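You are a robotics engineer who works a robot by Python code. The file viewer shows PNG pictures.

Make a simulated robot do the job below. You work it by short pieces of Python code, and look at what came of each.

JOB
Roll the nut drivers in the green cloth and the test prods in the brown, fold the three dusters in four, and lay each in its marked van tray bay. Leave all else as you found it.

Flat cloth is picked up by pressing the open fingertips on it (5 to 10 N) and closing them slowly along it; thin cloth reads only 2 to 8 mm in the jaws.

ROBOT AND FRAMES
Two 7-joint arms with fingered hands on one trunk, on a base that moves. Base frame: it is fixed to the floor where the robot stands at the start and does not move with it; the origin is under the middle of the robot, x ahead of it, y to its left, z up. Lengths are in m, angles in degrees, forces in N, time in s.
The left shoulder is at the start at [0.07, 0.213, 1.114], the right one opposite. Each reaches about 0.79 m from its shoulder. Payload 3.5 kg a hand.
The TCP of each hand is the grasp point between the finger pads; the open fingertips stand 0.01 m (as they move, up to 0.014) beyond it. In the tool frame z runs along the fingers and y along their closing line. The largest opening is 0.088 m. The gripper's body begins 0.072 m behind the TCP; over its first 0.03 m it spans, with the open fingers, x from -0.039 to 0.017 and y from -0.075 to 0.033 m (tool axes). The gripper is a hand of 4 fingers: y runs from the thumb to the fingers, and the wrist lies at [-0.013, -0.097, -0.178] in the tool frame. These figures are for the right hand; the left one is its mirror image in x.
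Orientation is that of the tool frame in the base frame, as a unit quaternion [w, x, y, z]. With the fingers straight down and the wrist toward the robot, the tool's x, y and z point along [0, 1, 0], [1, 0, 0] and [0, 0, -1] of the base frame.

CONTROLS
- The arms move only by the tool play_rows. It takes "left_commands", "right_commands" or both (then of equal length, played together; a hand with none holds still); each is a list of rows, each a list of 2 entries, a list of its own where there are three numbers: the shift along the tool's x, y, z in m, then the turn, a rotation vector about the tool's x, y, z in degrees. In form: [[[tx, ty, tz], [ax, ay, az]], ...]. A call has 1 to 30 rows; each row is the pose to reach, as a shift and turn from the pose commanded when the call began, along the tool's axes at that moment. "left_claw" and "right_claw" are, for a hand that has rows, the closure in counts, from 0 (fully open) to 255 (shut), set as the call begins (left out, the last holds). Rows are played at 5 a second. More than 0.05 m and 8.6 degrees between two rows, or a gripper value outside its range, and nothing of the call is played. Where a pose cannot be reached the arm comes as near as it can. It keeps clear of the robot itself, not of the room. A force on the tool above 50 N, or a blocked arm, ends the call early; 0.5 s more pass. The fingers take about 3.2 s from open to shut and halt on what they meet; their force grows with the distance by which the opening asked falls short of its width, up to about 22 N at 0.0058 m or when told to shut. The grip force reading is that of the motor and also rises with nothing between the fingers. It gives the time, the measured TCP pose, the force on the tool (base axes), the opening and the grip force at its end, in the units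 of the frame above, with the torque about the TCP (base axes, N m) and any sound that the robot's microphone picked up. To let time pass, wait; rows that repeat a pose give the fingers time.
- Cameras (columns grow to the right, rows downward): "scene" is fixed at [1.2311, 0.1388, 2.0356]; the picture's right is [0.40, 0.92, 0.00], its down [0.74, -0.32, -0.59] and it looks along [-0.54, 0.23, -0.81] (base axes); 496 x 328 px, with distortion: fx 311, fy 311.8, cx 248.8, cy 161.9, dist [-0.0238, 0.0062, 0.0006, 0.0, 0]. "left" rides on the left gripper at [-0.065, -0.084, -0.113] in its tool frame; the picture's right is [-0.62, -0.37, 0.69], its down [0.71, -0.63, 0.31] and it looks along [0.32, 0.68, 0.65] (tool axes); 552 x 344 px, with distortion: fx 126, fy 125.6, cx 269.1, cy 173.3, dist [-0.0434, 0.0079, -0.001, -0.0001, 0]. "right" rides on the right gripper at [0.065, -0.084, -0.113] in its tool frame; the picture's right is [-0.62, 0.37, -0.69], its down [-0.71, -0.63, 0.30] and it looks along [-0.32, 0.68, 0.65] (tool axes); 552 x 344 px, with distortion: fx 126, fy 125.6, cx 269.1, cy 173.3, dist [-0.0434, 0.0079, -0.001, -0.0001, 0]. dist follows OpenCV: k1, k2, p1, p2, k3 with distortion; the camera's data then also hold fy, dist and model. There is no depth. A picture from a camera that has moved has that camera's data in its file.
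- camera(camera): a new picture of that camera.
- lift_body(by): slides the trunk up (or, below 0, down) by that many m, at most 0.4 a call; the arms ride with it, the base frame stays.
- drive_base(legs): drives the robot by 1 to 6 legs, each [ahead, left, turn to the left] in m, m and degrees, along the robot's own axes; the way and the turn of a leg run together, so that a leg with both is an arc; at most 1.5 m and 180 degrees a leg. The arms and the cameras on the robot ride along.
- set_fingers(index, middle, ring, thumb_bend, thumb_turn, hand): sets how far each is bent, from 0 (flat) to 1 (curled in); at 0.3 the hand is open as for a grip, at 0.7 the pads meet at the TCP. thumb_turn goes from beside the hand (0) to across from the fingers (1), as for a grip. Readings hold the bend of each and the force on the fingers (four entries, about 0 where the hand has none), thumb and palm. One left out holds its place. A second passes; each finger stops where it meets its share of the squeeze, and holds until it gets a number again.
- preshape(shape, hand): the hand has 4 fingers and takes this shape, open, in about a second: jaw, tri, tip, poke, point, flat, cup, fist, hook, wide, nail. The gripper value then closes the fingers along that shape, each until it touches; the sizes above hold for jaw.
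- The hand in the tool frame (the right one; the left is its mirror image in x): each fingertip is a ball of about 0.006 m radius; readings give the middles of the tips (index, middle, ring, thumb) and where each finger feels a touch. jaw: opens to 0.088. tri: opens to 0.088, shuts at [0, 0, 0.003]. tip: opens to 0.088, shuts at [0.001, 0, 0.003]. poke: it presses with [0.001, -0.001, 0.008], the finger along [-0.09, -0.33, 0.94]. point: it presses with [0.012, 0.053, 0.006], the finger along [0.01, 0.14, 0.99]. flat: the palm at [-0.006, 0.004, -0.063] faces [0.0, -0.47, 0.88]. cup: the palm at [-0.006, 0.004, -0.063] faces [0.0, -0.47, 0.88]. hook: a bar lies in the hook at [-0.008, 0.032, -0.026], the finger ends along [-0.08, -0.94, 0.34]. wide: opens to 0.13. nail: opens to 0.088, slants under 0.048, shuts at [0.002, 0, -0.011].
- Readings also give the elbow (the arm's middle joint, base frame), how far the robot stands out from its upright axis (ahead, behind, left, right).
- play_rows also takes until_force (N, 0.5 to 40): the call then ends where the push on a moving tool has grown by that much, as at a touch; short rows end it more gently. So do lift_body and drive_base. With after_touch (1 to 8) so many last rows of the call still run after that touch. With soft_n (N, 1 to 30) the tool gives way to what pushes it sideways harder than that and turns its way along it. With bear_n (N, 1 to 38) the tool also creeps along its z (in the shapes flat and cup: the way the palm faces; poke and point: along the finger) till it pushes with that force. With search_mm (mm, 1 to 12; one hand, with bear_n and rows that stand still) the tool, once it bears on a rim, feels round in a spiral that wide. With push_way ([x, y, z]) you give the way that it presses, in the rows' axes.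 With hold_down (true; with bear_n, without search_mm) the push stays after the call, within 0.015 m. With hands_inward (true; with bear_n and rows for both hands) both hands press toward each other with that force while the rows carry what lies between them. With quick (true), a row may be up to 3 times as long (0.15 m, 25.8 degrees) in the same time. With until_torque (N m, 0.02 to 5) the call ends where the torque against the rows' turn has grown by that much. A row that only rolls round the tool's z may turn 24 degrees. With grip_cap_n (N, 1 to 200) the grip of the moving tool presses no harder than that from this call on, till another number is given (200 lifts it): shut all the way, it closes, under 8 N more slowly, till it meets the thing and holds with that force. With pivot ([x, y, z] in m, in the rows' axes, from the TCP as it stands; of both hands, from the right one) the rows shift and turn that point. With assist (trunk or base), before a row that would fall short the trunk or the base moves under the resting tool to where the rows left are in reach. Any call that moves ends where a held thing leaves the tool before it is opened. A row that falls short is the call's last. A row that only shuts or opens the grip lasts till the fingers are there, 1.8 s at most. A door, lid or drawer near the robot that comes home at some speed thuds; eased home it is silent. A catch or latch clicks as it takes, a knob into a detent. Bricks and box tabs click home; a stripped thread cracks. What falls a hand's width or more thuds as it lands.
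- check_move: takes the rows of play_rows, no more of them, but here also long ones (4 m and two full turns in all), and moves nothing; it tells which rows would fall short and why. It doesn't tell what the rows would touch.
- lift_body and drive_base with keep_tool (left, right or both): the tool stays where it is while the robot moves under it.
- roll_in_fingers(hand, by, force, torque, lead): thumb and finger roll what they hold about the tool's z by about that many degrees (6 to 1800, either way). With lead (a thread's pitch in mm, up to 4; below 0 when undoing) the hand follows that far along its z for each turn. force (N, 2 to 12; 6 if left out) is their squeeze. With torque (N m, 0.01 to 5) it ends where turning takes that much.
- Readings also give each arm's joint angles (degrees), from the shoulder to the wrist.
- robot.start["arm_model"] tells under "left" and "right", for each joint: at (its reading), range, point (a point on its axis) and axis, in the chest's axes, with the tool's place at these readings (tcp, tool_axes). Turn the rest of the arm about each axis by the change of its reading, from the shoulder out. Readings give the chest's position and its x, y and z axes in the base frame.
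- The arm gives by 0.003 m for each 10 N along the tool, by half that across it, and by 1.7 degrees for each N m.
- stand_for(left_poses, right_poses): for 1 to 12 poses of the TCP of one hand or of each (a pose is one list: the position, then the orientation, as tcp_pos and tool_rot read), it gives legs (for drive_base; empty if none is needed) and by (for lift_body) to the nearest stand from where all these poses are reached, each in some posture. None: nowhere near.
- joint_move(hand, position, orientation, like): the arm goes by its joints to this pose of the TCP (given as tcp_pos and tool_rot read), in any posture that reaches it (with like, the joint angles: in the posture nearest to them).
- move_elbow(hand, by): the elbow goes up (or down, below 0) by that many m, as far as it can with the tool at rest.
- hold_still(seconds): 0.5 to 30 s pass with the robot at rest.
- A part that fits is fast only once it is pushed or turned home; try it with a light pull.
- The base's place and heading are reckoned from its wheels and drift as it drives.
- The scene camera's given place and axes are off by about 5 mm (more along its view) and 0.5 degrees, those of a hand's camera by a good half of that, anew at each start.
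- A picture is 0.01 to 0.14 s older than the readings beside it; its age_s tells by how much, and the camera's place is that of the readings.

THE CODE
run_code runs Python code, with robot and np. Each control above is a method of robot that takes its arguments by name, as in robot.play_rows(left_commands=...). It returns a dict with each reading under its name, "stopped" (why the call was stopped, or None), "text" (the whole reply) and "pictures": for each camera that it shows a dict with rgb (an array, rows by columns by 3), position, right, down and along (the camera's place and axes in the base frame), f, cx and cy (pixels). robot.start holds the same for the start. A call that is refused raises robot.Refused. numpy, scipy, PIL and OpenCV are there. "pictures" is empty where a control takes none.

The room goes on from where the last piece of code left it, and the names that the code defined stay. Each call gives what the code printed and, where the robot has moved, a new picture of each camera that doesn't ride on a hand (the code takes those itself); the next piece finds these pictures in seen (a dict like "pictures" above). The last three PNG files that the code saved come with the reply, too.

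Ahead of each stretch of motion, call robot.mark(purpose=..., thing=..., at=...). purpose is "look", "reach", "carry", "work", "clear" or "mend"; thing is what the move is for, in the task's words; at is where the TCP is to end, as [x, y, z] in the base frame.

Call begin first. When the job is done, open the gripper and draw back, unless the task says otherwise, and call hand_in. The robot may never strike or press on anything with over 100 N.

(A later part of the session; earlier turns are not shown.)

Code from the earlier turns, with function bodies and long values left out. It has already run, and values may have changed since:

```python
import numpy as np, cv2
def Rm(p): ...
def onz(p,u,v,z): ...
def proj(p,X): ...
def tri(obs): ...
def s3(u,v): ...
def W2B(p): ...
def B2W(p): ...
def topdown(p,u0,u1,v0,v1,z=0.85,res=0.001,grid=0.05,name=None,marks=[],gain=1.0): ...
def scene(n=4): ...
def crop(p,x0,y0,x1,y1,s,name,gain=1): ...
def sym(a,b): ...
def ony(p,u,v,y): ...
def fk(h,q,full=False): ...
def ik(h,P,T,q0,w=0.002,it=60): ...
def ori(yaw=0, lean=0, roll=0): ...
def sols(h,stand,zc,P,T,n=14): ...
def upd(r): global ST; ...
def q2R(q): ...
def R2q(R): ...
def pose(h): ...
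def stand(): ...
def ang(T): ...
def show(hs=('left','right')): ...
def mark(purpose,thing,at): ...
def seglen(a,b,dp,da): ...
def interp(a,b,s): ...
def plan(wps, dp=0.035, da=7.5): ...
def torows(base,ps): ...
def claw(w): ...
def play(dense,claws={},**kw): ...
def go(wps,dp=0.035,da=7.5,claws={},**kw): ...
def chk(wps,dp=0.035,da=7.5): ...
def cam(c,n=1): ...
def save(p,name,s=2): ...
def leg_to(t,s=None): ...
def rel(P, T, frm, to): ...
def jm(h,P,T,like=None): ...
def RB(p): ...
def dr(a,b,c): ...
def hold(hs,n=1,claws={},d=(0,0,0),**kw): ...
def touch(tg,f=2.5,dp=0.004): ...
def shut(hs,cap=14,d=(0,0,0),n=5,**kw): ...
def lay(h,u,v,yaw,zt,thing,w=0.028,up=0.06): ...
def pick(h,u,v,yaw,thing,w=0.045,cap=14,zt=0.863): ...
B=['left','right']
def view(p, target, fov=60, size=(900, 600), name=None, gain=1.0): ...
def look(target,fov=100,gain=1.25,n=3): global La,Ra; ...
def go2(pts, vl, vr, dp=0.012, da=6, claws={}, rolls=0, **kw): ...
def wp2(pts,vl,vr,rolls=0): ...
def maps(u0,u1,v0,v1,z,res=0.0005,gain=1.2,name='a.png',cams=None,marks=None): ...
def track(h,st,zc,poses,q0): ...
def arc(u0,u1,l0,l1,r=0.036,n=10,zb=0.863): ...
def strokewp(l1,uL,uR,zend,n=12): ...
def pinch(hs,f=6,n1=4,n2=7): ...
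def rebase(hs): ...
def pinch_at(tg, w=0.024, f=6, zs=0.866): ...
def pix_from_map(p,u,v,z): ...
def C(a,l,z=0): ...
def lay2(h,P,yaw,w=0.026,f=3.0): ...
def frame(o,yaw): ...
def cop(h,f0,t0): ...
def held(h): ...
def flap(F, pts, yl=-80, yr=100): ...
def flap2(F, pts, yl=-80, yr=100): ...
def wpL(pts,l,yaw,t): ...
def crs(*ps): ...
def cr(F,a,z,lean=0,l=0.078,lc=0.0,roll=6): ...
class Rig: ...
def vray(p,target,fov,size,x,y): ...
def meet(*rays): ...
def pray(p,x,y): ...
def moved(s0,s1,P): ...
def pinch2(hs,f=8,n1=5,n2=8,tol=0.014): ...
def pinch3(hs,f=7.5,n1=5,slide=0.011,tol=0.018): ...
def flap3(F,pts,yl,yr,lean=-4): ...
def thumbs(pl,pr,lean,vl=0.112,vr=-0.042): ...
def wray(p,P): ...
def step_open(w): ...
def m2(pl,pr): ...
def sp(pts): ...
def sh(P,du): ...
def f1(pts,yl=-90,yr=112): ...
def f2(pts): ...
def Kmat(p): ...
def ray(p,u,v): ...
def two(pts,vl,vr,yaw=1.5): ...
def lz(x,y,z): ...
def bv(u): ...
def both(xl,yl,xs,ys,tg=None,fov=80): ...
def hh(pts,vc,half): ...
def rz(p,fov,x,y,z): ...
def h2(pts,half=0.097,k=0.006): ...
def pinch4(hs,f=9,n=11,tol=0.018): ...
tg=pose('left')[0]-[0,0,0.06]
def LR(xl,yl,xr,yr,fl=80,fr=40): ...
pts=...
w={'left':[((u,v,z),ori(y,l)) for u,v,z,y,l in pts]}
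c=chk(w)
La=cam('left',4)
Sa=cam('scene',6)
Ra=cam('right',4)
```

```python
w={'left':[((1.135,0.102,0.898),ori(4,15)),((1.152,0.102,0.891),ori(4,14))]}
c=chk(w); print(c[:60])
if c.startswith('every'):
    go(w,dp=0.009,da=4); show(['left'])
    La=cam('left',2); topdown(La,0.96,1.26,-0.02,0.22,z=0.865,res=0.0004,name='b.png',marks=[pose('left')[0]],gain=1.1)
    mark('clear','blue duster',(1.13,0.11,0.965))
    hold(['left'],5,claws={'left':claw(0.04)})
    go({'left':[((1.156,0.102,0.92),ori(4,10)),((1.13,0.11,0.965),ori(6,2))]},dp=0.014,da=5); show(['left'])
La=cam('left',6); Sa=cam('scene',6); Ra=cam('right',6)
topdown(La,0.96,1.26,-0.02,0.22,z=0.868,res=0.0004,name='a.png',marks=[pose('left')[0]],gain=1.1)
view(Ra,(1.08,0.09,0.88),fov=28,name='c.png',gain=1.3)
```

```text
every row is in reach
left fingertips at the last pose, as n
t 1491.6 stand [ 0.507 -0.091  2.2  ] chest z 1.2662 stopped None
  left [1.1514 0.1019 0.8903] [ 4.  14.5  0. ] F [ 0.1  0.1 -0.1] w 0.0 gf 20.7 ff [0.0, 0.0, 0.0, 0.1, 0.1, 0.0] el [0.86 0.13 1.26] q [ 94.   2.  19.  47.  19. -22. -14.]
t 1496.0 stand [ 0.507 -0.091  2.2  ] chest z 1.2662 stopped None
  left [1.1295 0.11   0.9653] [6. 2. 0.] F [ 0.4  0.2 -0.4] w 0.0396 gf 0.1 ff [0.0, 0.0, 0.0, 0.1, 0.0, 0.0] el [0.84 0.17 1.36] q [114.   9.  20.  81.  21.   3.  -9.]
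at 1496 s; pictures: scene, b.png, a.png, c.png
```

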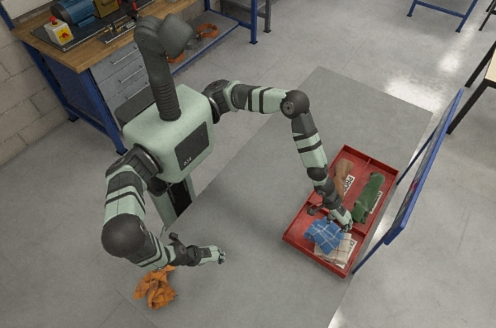

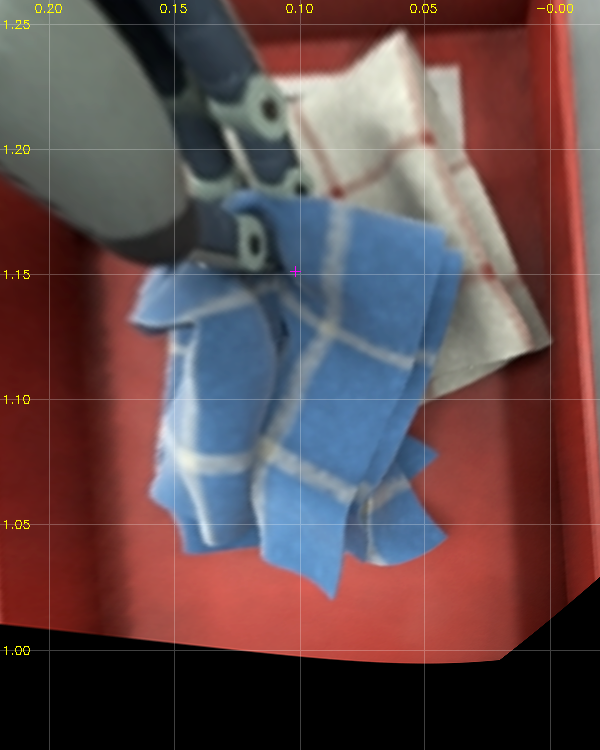

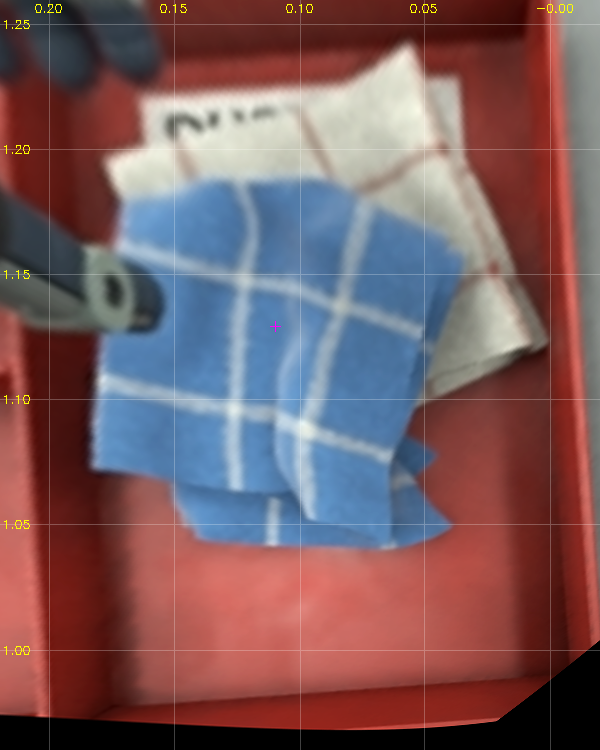

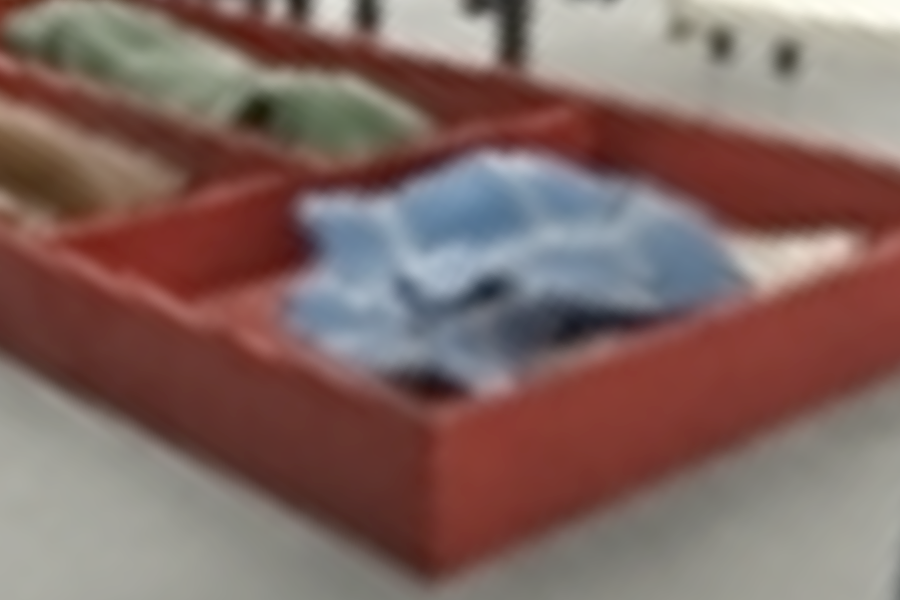

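```python
La=cam('left',12); Ra=cam('right',16); Sa=cam('scene',16)
tg=np.array((1.09,0.10,0.88))
view(La,tg,fov=60,size=(900,800),name='a.png',gain=1.3); view(Ra,tg,fov=20,size=(900,600),name='b.png',gain=1.4)
topdown(Sa,0.96,1.24,-0.07,0.17,z=0.875,res=0.0004,name='c.png',gain=1.1)
print(B2W(La['position']),B2W(Ra['position']))
```

```text
[1.05726423 0.03655065 1.0818    ] [ 0.75249284 -0.31052919  1.0629    ]
at 1496 s; pictures: a.png, b.png, c.png
```

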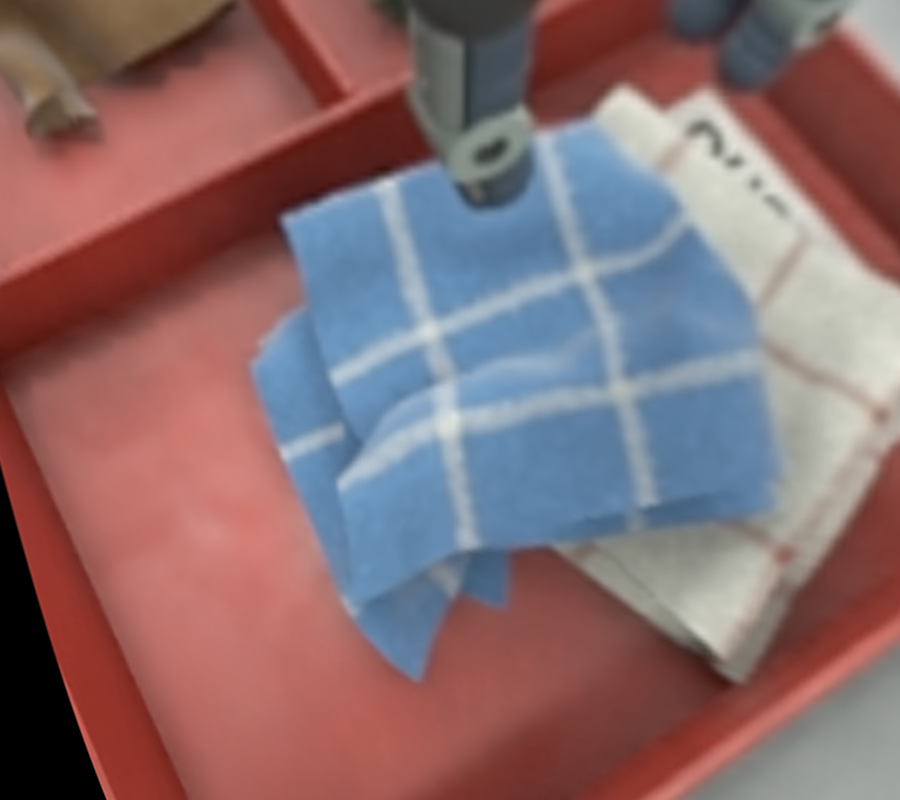

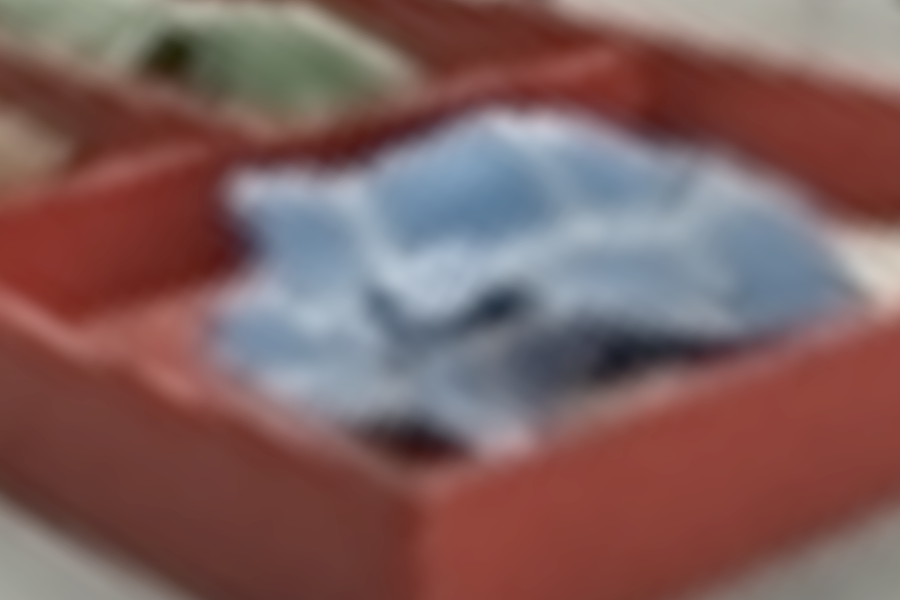

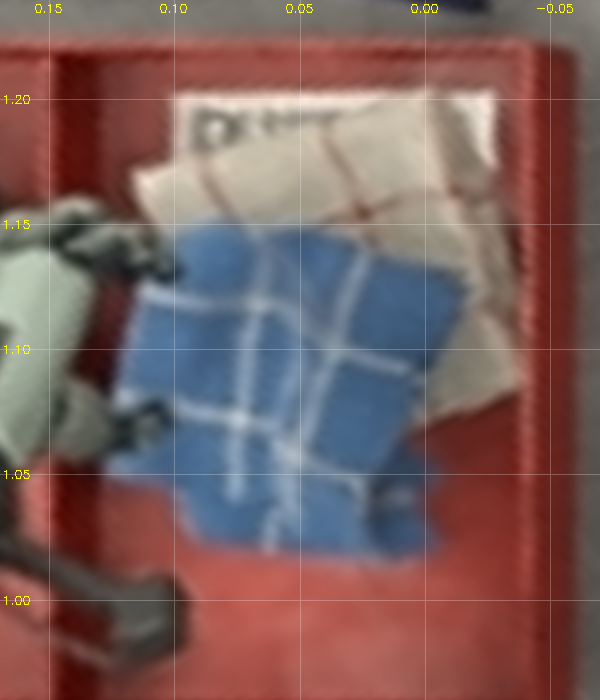

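```python
def LR(xl,yl,xr,yr): return meet(vray(La,tg,60,(900,800),xl,yl),vray(Ra,tg,20,(900,600),xr,yr))
for n,a in [('near-left top',(283,217,228,182)),('stripe1 left',(388,182,362,185)),('stripe2 left',(545,145,510,125)),('cross 1',(432,332,395,255)),('cross2',(585,272,565,215)),('cross4',(622,393,685,225)),('pleat',(342,485,385,285)),('far right',(778,510,868,298)),('bottom left',(252,368,215,335)),('c1',(420,680,505,450))]: print(n,LR(*a))
```

```text
near-left top (array([1.0721, 0.1615, 0.8971]), [0.0016, 0.0016])
stripe1 left (array([1.106, 0.16 , 0.891]), [0.0048, 0.0048])
stripe2 left (array([1.146 , 0.1474, 0.9005]), [0.0015, 0.0015])
cross 1 (array([1.0926, 0.1199, 0.8847]), [0.0019, 0.0019])
cross2 (array([1.1394, 0.1154, 0.8863]), [0.0013, 0.0013])
cross4 (array([1.1306, 0.0742, 0.895 ]), [0.0041, 0.0041])
pleat (array([1.0564, 0.0854, 0.8952]), [0.0033, 0.0033])
far right (array([1.1505, 0.0332, 0.8848]), [0.0006, 0.0006])
bottom left (array([1.0472, 0.1345, 0.8731]), [0.0032, 0.0032])
c1 (array([1.0512, 0.0382, 0.8742]), [0.0014, 0.0014])
at 1496 s; pictures: none, as the robot has not moved
```

```python
Sa=cam('scene',30)
topdown(Sa,0.56,0.82,-0.60,-0.33,z=0.87,res=0.0003,name='a.png',gain=1.0)
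tgo=np.array((0.73,-0.43,0.87))
view(Ra,tgo,fov=60,name='b.png',gain=1.1); view(La,tgo,fov=25,name='c.png',gain=1.1)
```

```text
at 1496 s; pictures: a.png, b.png, c.png
```

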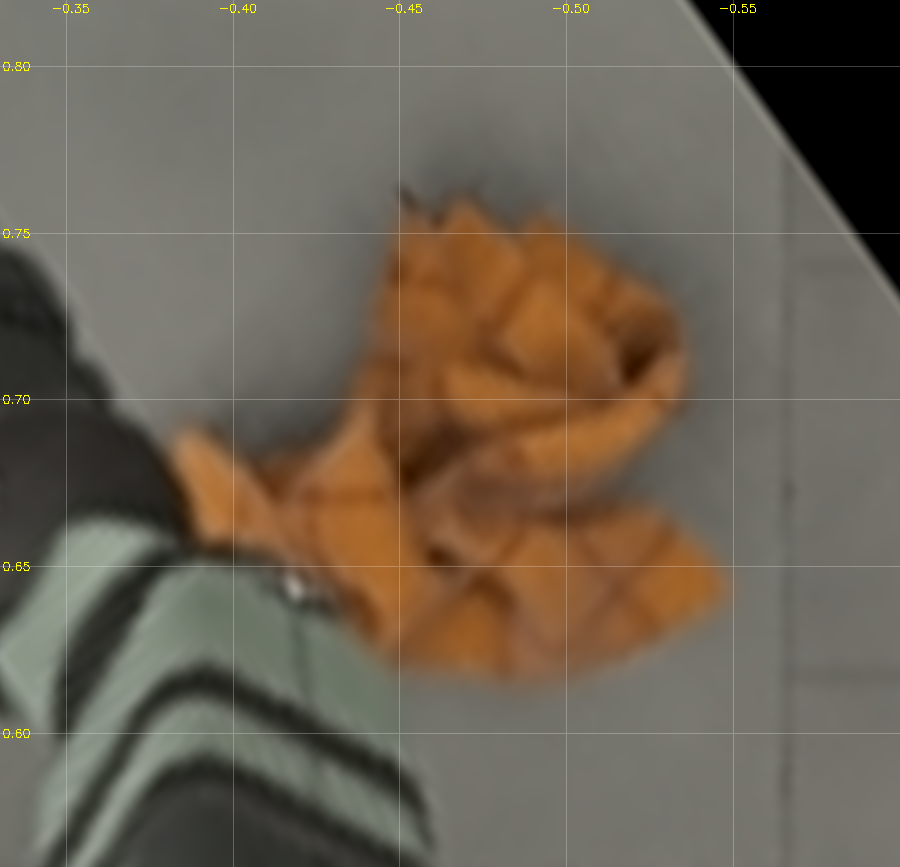

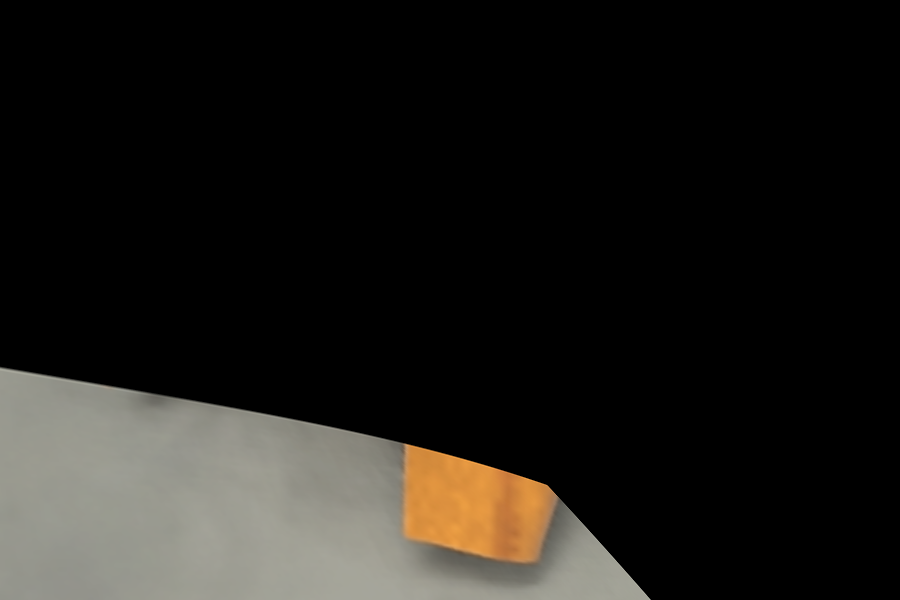

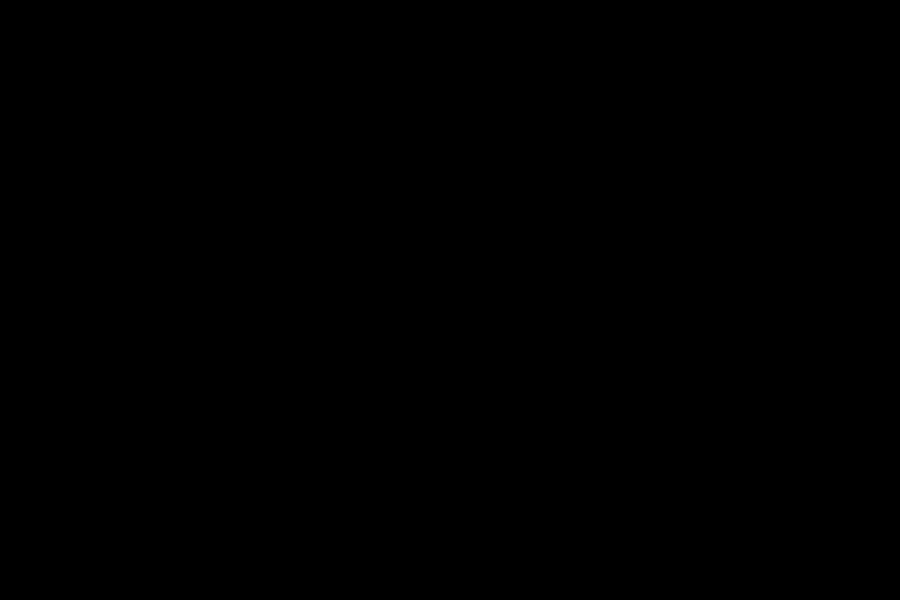

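```python
mark('reach','orange duster',(0.75,-0.40,0.98))
w={'left':[((1.05,0.05,0.99),ori(-25,0)),((0.96,-0.07,0.98),ori(-65,0))],'right':[((0.885,-0.32,0.975),ori(60,0)),((0.92,-0.35,0.98),ori(60,0))]}
c=chk(w); print(c[:100])
if c.startswith('every'):
    go(w,dp=0.03,claws={h:claw(0.038) for h in B})
    upd(robot.drive_base(legs=[leg_to((0.32,-0.27,2.2))])); show(B)
La=cam('left',8); Ra=cam('right',8); Sa=cam('scene',8)
tgo=np.array((0.74,-0.44,0.875))
view(La,tgo,fov=50,size=(1000,800),name='a.png',gain=1.0); view(Ra,tgo,fov=70,size=(1000,800),name='b.png',gain=1.0)
maps(0.62,0.88,-0.58,-0.30,0.87,res=0.0004,name='c.png',gain=1.0)
```

```text
every row is in reach
left fingertips at the last pose, as now bent (base frame): [[0.875, 0.42, 0.9
t 1501.6 stand [ 0.318 -0.28   1.8  ] chest z 1.267 stopped None
  left [ 0.7713 -0.2574  0.9797] [-64.8  -0.1   0.4] F [0.5 0.1 0. ] w 0.0376 gf 0.1 ff [0.1, 0.0, 0.0, 0.0, 0.1, 0.0] el [ 0.64 -0.04  1.41] q [123.   6.  23. 109. -10.   2. -61.]
  right [ 0.7302 -0.5363  0.9807] [59.7 -0.1  0.1] F [ 0.8 -0.5  0.5] w 0.038 gf 0.0 ff [0.1, 0.0, 0.0, 0.0, 0.0, 0.0] el [ 0.59 -0.64  1.43] q [136.  30. -20. 120. -32. -10. -88.]
at 1502 s; pictures: scene, a.png, b.png, c.png
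```

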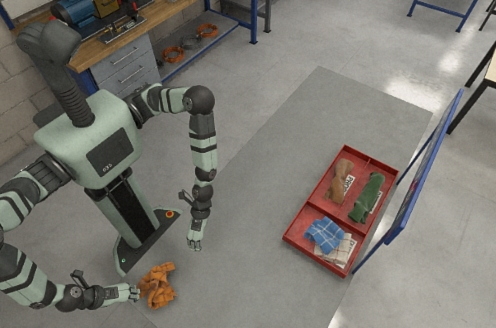

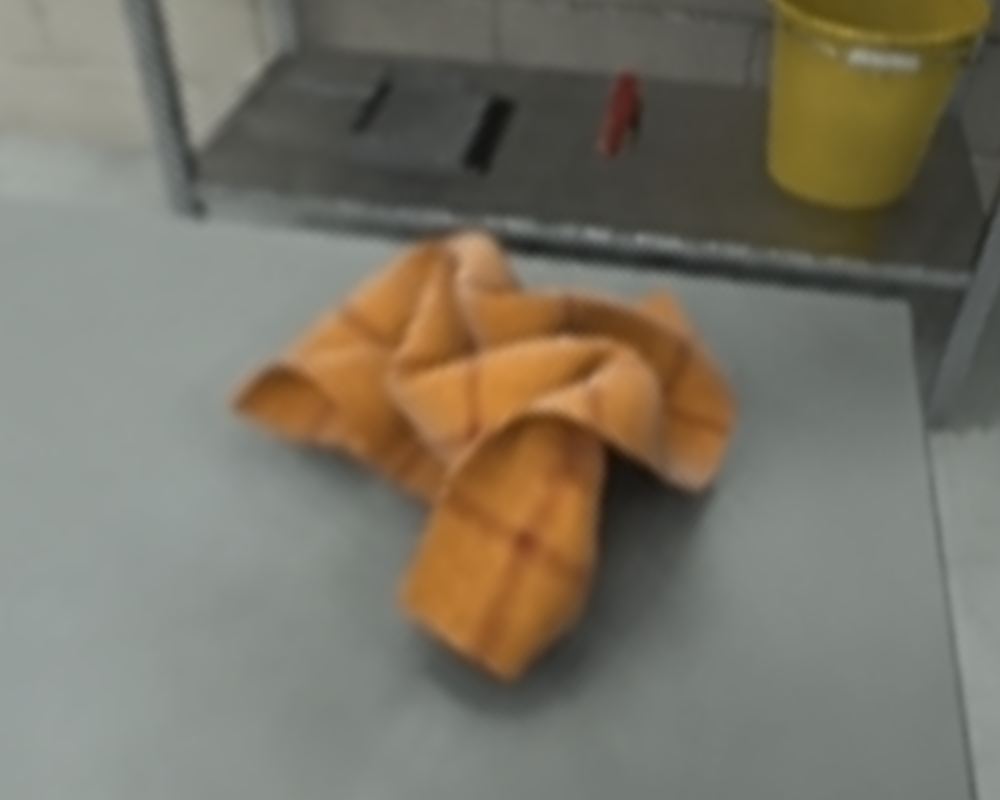

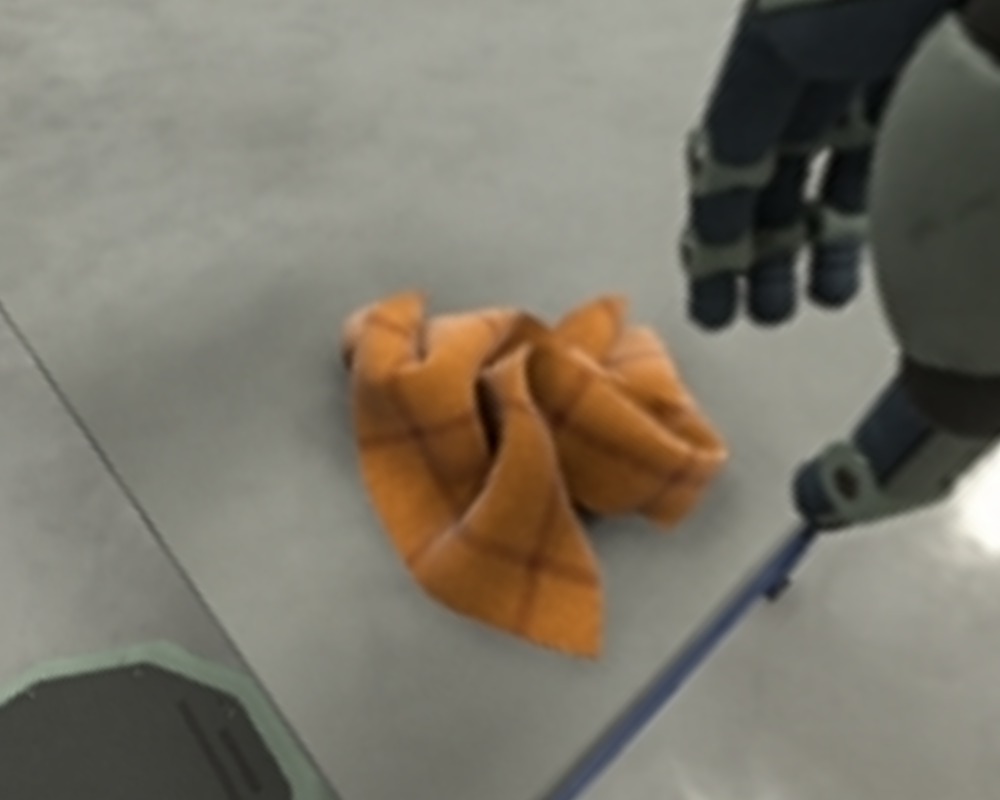

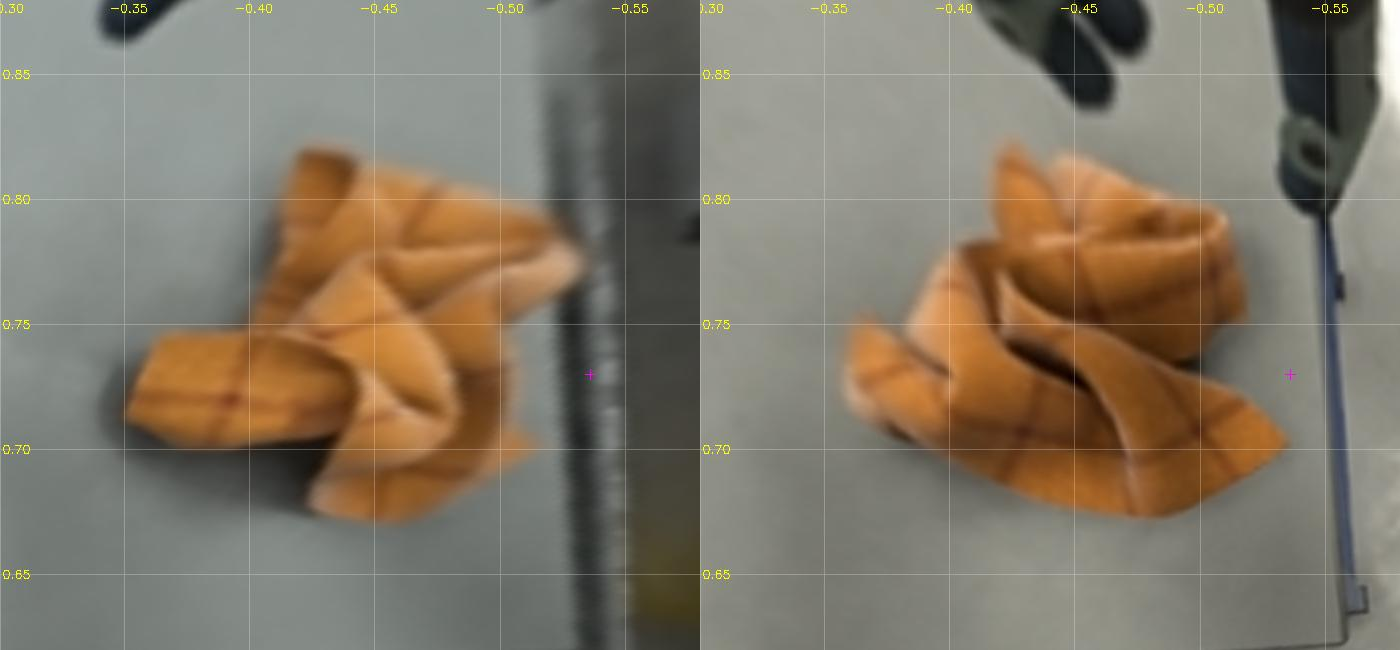

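```python
def LR(xl,yl,xr,yr): return meet(vray(La,tgo,50,(1000,800),xl,yl),vray(Ra,tgo,70,(1000,800),xr,yr))
for n,a in [('C2 tip',(402,605,422,292)),('bend',(510,680,345,345)),('arch',(540,412,420,355)),('C1',(668,293,598,657)),('C3',(232,405,620,297)),('near',(700,488,360,440))]: print(n,LR(*a))
Sa=cam('scene',24); topdown(Sa,0.56,0.82,-0.60,-0.33,z=0.865,res=0.0003,name='a.png',gain=1.2)
def rz(p,fov,size,x,y,z):
    o,d=vray(p,tgo,fov,size,x,y); return np.round(o+d*(z-o[2])/d[2],3)
for xy in [(402,605),(525,540),(510,680),(440,500)]: print(xy,[rz(La,50,(1000,800),*xy,z) for z in (0.856,0.866,0.876)])
for xy in [(598,657),(535,562),(515,628),(600,580)]: print(xy,[rz(Ra,70,(1000,800),*xy,z) for z in (0.856,0.866,0.876)])
```

```text
C2 tip (array([ 0.7494, -0.3659,  0.8692]), [0.0041, 0.0041])
bend (array([ 0.7147, -0.359 ,  0.8552]), [0.0004, 0.0004])
arch (array([ 0.7213, -0.4167,  0.8948]), [0.0011, 0.0011])
C1 (array([ 0.7042, -0.5333,  0.8569]), [0.0029, 0.0029])
C3 (array([ 0.8221, -0.4232,  0.8685]), [0.0008, 0.0008])
near (array([ 0.682 , -0.4218,  0.8744]), [0.0051, 0.0051])
(402, 605) [array([ 0.749, -0.373,  0.856]), array([ 0.746, -0.367,  0.866]), array([ 0.743, -0.36 ,  0.876])]
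(525, 540) [array([ 0.723, -0.404,  0.856]), array([ 0.721, -0.396,  0.866]), array([ 0.719, -0.388,  0.876])]
(510, 680) [array([ 0.715, -0.359,  0.856]), array([ 0.713, -0.352,  0.866]), array([ 0.712, -0.346,  0.876])]
(440, 500) [array([ 0.751, -0.413,  0.856]), array([ 0.748, -0.404,  0.866]), array([ 0.745, -0.396,  0.876])]
(598, 657) [array([ 0.707, -0.533,  0.856]), array([ 0.704, -0.535,  0.866]), array([ 0.701, -0.537,  0.876])]
(535, 562) [array([ 0.713, -0.494,  0.856]), array([ 0.71 , -0.498,  0.866]), array([ 0.706, -0.501,  0.876])]
(515, 628) [array([ 0.692, -0.509,  0.856]), array([ 0.69 , -0.512,  0.866]), array([ 0.687, -0.514,  0.876])]
(600, 580) [array([ 0.727, -0.514,  0.856]), array([ 0.723, -0.517,  0.866]), array([ 0.719, -0.519,  0.876])]
at 1502 s; pictures: a.png
```

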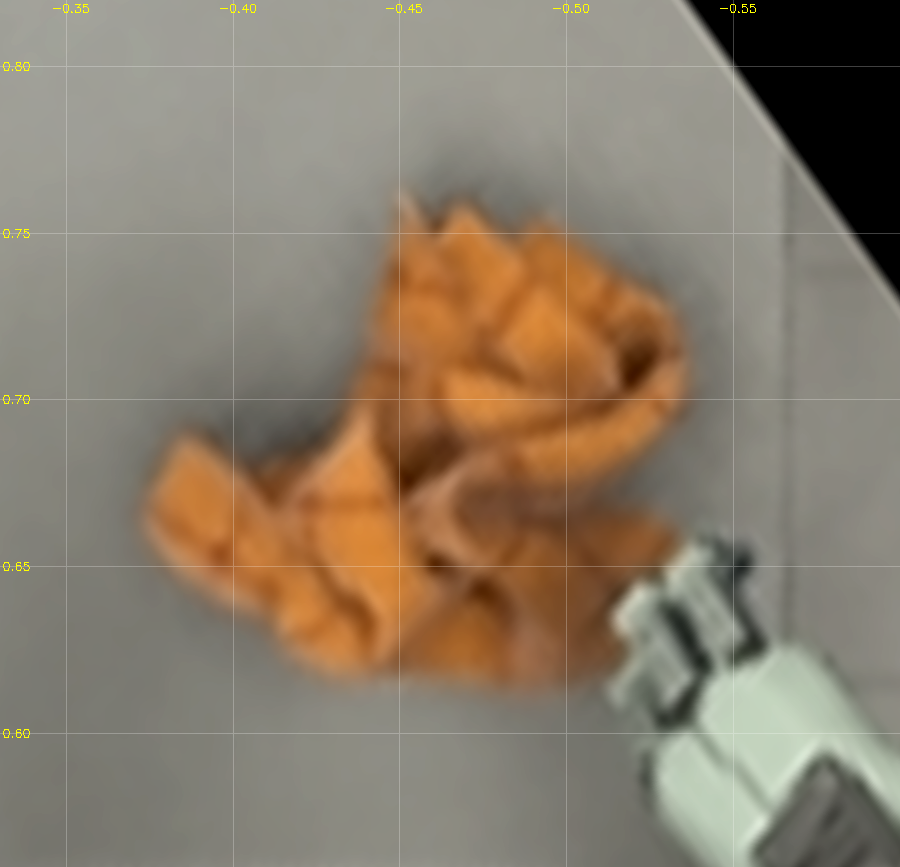

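```python
mark('reach','orange duster',(0.71,-0.503,0.864))
w={'left':[((0.745,-0.335,0.935),ori(-50,0))],'right':[((0.709,-0.505,0.925),ori(92,0))]}
c=chk({'left':w['left']*2,'right':w['right']+[((0.709,-0.503,0.865),ori(92,0))]}); print(c[:200])
if c.startswith('every'): go(w,dp=0.02,claws={'left':claw(0.032),'right':claw(0.03)}); show(B)
La=cam('left',8); Ra=cam('right',8)
tgo=np.array((0.73,-0.38,0.87))
view(La,tgo,fov=45,size=(900,700),name='a.png',gain=1.1); view(Ra,(0.71,-0.5,0.86),fov=55,size=(900,700),name='b.png',gain=1.1)
maps(0.64,0.84,-0.57,-0.32,0.858,res=0.0004,name='c.png',gain=1.1)
```

```text
every row is in reach
left fingertips at the last pose, as now bent (base frame): [[0.833, 0.088, 0.931], [0.837, 0.101, 0.931], [0.842, 0.115, 0.935], [0.786, 0.109, 0.932]]
right fingertips at the l
t 1503.8 stand [ 0.318 -0.28   1.8  ] chest z 1.2671 stopped None
  left [ 0.7458 -0.3352  0.9345] [-50.   -0.1  -0.2] F [ 0.4  0.2 -0.1] w 0.031 gf 0.1 ff [0.0, 0.1, 0.0, 0.0, 0.0, 0.0] el [ 0.65 -0.11  1.37] q [116.  -8.  32. 108.   4.  21. -36.]
  right [ 0.7097 -0.5062  0.9247] [92.1 -0.1  0.2] F [ 0.6 -0.9  1. ] w 0.029 gf 0.1 ff [0.0, 0.0, 0.0, 0.1, 0.0, 0.0] el [ 0.64 -0.61  1.38] q [ 120.   24.  -14.  109.  -36.  -23. -108.]
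at 1504 s; pictures: scene, a.png, b.png, c.png
```

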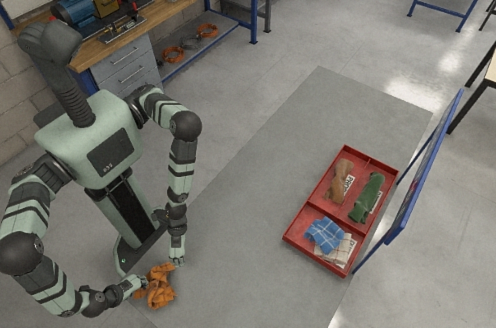

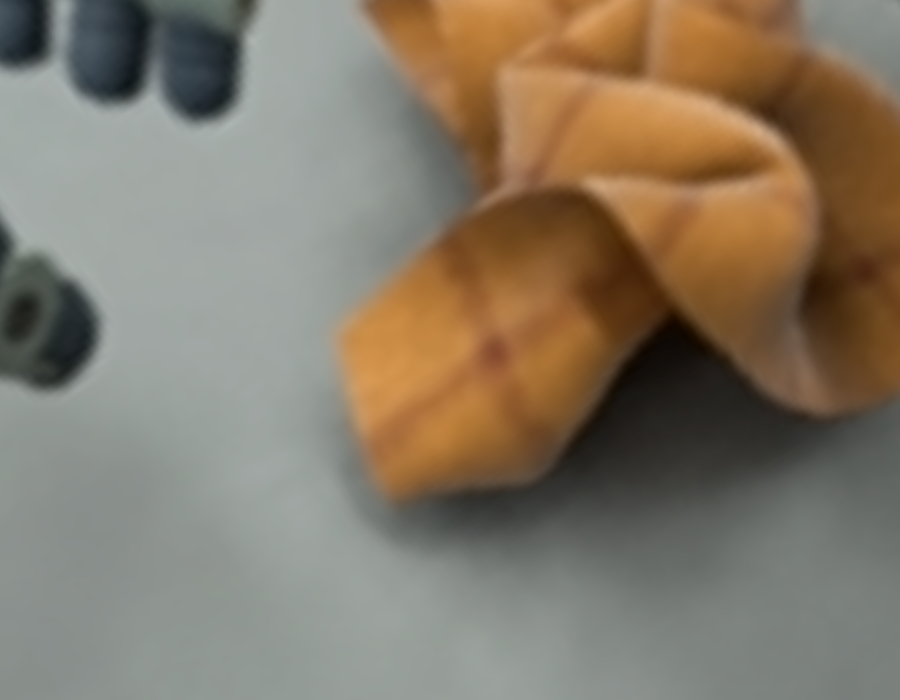

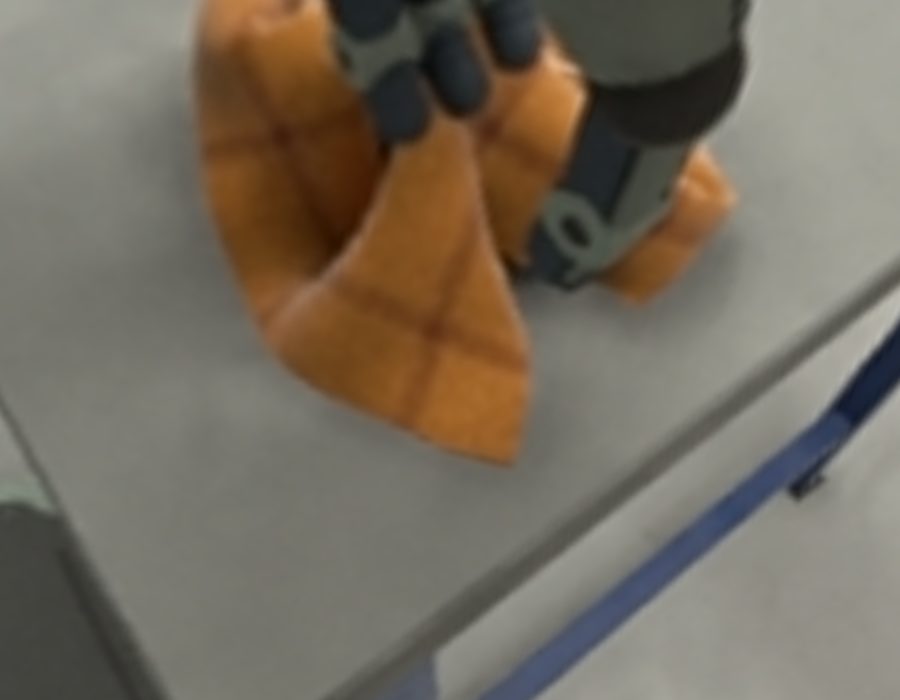

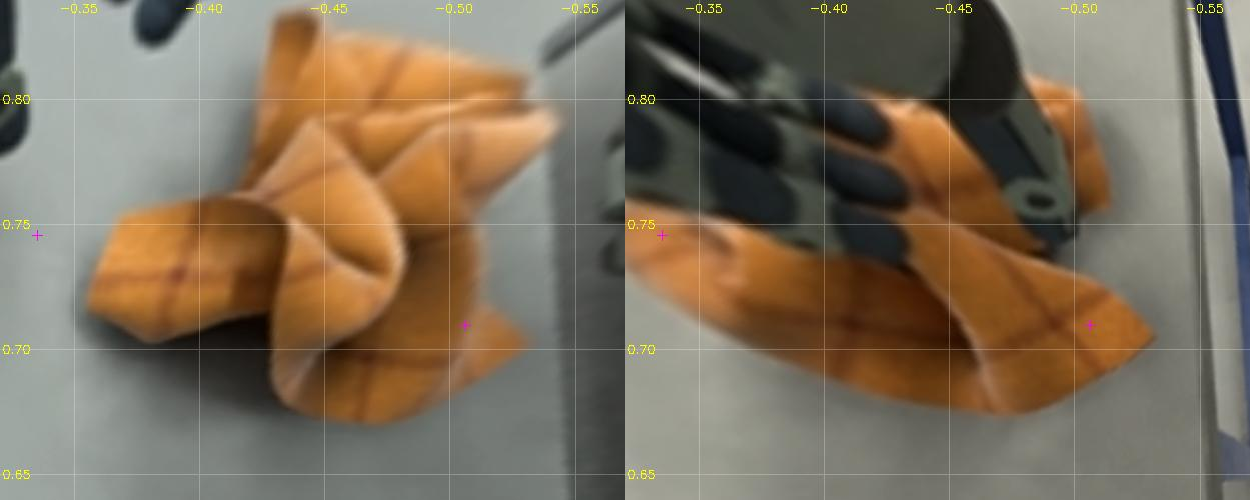

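```python
w={'left':[((0.739,-0.372,0.90),ori(-50,0)),((0.738,-0.376,0.866),ori(-50,0))],'right':[((0.7065,-0.504,0.895),ori(90,-0.3)),((0.7065,-0.504,0.867),ori(90,-0.3))]}
c=chk(w); print(c[:200])
if c.startswith('every'):
    go(w,dp=0.014,claws={'left':claw(0.028),'right':claw(0.027)}); show(B)
    La=cam('left',3); Ra=cam('right',3)
    view(La,(0.735,-0.38,0.865),fov=45,size=(900,700),name='a.png',gain=1.2); view(Ra,(0.707,-0.5,0.86),fov=45,size=(900,700),name='b.png',gain=1.2)
```

```text
every row is in reach
left fingertips at the last pose, as now bent (base frame): [[0.844, 0.05, 0.863], [0.849, 0.064, 0.863], [0.854, 0.077, 0.867], [0.804, 0.069, 0.864]]
right fingertips at the la
t 1506.3 stand [ 0.318 -0.28   1.8  ] chest z 1.2672 stopped None
  left [ 0.738  -0.3756  0.8668] [-50.1   0.1   0.2] F [ 0.2 -0.   0.1] w 0.0281 gf 0.1 ff [0.0, 0.0, 0.1, 0.0, 0.0, 0.0] el [ 0.67 -0.13  1.29] q [100. -12.  36.  95.  11.  24. -41.]
  right [ 0.7067 -0.5038  0.867 ] [90.  -0.3 -0.1] F [ 0.5 -0.4  0.7] w 0.0277 gf 0.1 ff [0.0, 0.0, 0.1, 0.1, 0.0, 0.0] el [ 0.66 -0.61  1.32] q [ 109.   26.  -10.  103.  -36.  -18. -109.]
at 1506 s; pictures: scene, a.png, b.png
```

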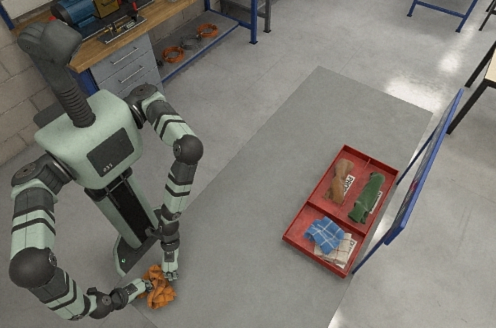

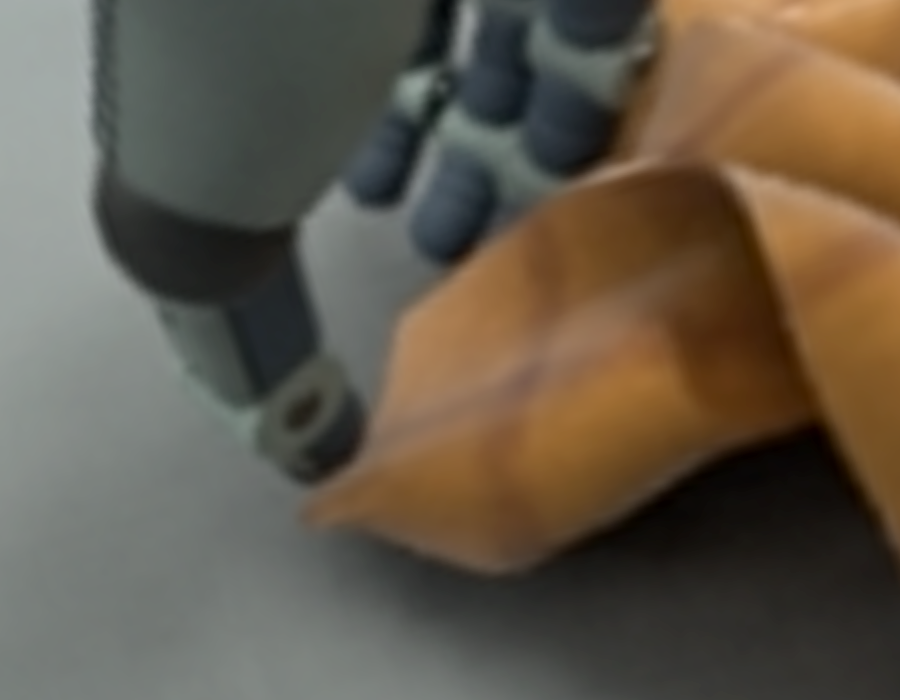

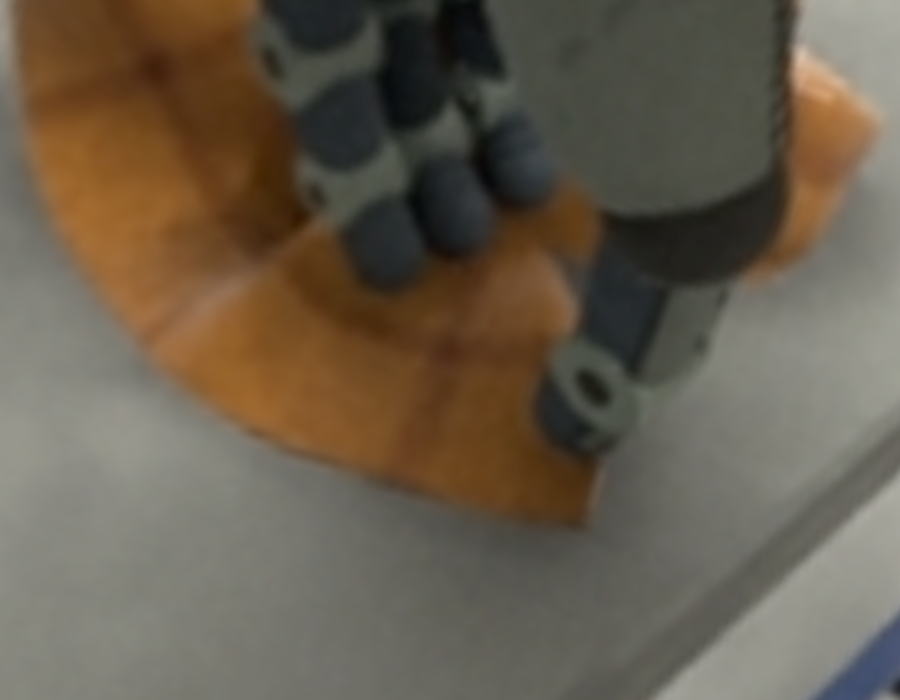

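```python
go({'right':[((0.702,-0.505,0.866),ori(90,-0.3))],'left':[((0.737,-0.377,0.865),ori(-50,0))]},dp=0.005)
g=pinch3(B,f=6.5,slide=0,tol=0.02); show(B)
La=cam('left',3); Ra=cam('right',3)
view(La,(0.735,-0.38,0.865),fov=45,size=(900,700),name='a.png',gain=1.2); view(Ra,(0.707,-0.5,0.86),fov=45,size=(900,700),name='b.png',gain=1.2)
```

```text
cop {'left': (array([ 0.5, -0.1, -6.3]), array([-0.0023, -0.0094])), 'right': (array([ 0.8, -0.9, -7. ]), array([-0.0034, -0.0003]))}
gap {'left': 0.0033, 'right': -0.0009}
t 1512.2 stand [ 0.318 -0.28   1.8  ] chest z 1.2674 stopped None
  left [ 0.7369 -0.3785  0.8597] [-50.3   0.    0.2] F [-0.4 -0.5  6.1] w 0.0 gf 19.7 ff [0.1, 0.0, 0.0, 0.0, 0.0, 0.1] el [ 0.67 -0.14  1.29] q [ 98. -13.  36.  94.  10.  24. -41.]
  right [ 0.7021 -0.5045  0.862 ] [90.  -0.4 -0.2] F [0.4 0.6 5.8] w 0.0 gf 20.1 ff [0.0, 0.0, 0.0, 0.0, 0.0, 0.0] el [ 0.66 -0.61  1.32] q [ 108.   26.  -10.  102.  -37.  -18. -109.]
at 1512 s; pictures: scene, a.png, b.png
```

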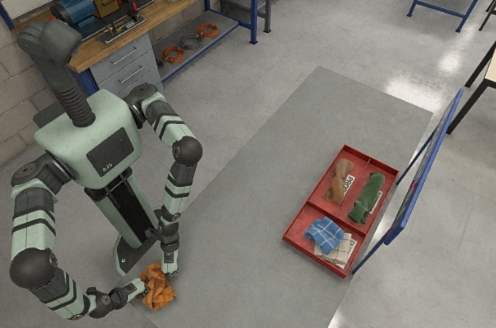

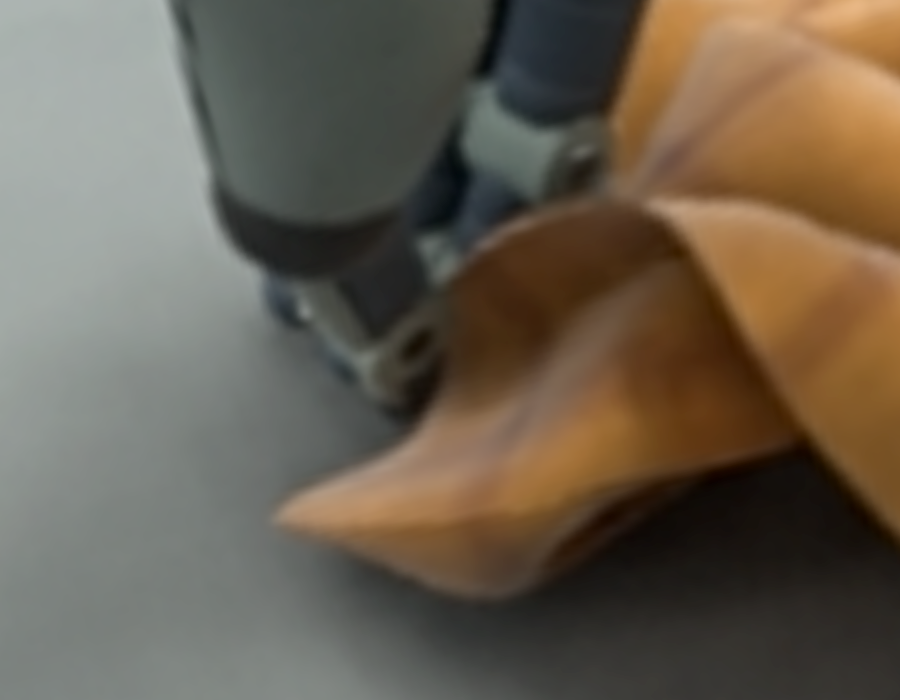

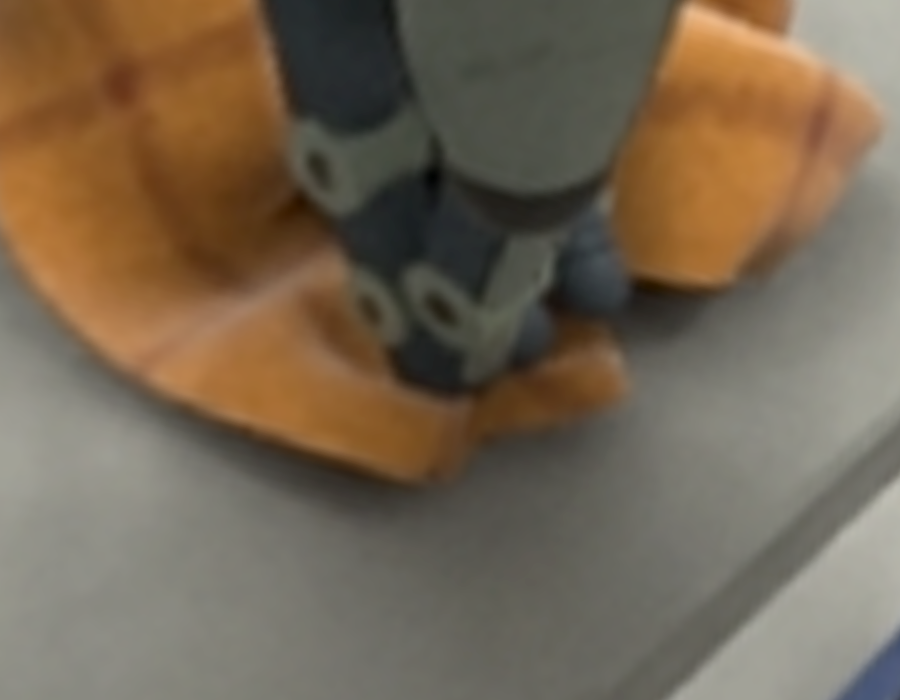

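```python
go({'left':[((0.737,-0.372,0.885),ori(-50,0))],'right':[((0.702,-0.505,0.90),ori(90,0))]},dp=0.012); show(B); print([held(h) for h in B])
La=cam('left',6); Ra=cam('right',6)
view(La,(0.735,-0.38,0.875),fov=50,size=(900,700),name='a.png',gain=1.2); view(Ra,(0.707,-0.5,0.865),fov=50,size=(900,700),name='b.png',gain=1.2)
maps(0.64,0.84,-0.57,-0.32,0.86,res=0.0004,name='c.png',gain=1.1)
```

```text
t 1514.1 stand [ 0.318 -0.28   1.8  ] chest z 1.2674 stopped None
  left [ 0.737  -0.3708  0.8823] [-49.7   0.1  -0.3] F [ 0.5  0.2 -0.1] w 0.0 gf 19.9 ff [0.1, 0.1, 0.1, 0.0, 0.0, 0.0] el [ 0.67 -0.13  1.31] q [103. -11.  37.  98.  11.  24. -40.]
  right [ 0.7021 -0.5048  0.8972] [90.   0.3  0.1] F [ 1.  -0.9  0.9] w 0.0 gf 4.0 ff [0.0, 0.0, 0.0, 0.1, 0.1, 0.1] el [ 0.65 -0.61  1.35] q [ 115.   25.  -12.  108.  -36.  -19. -108.]
[0.0033, 0.0058]
at 1514 s; pictures: scene, a.png, b.png, c.png
```

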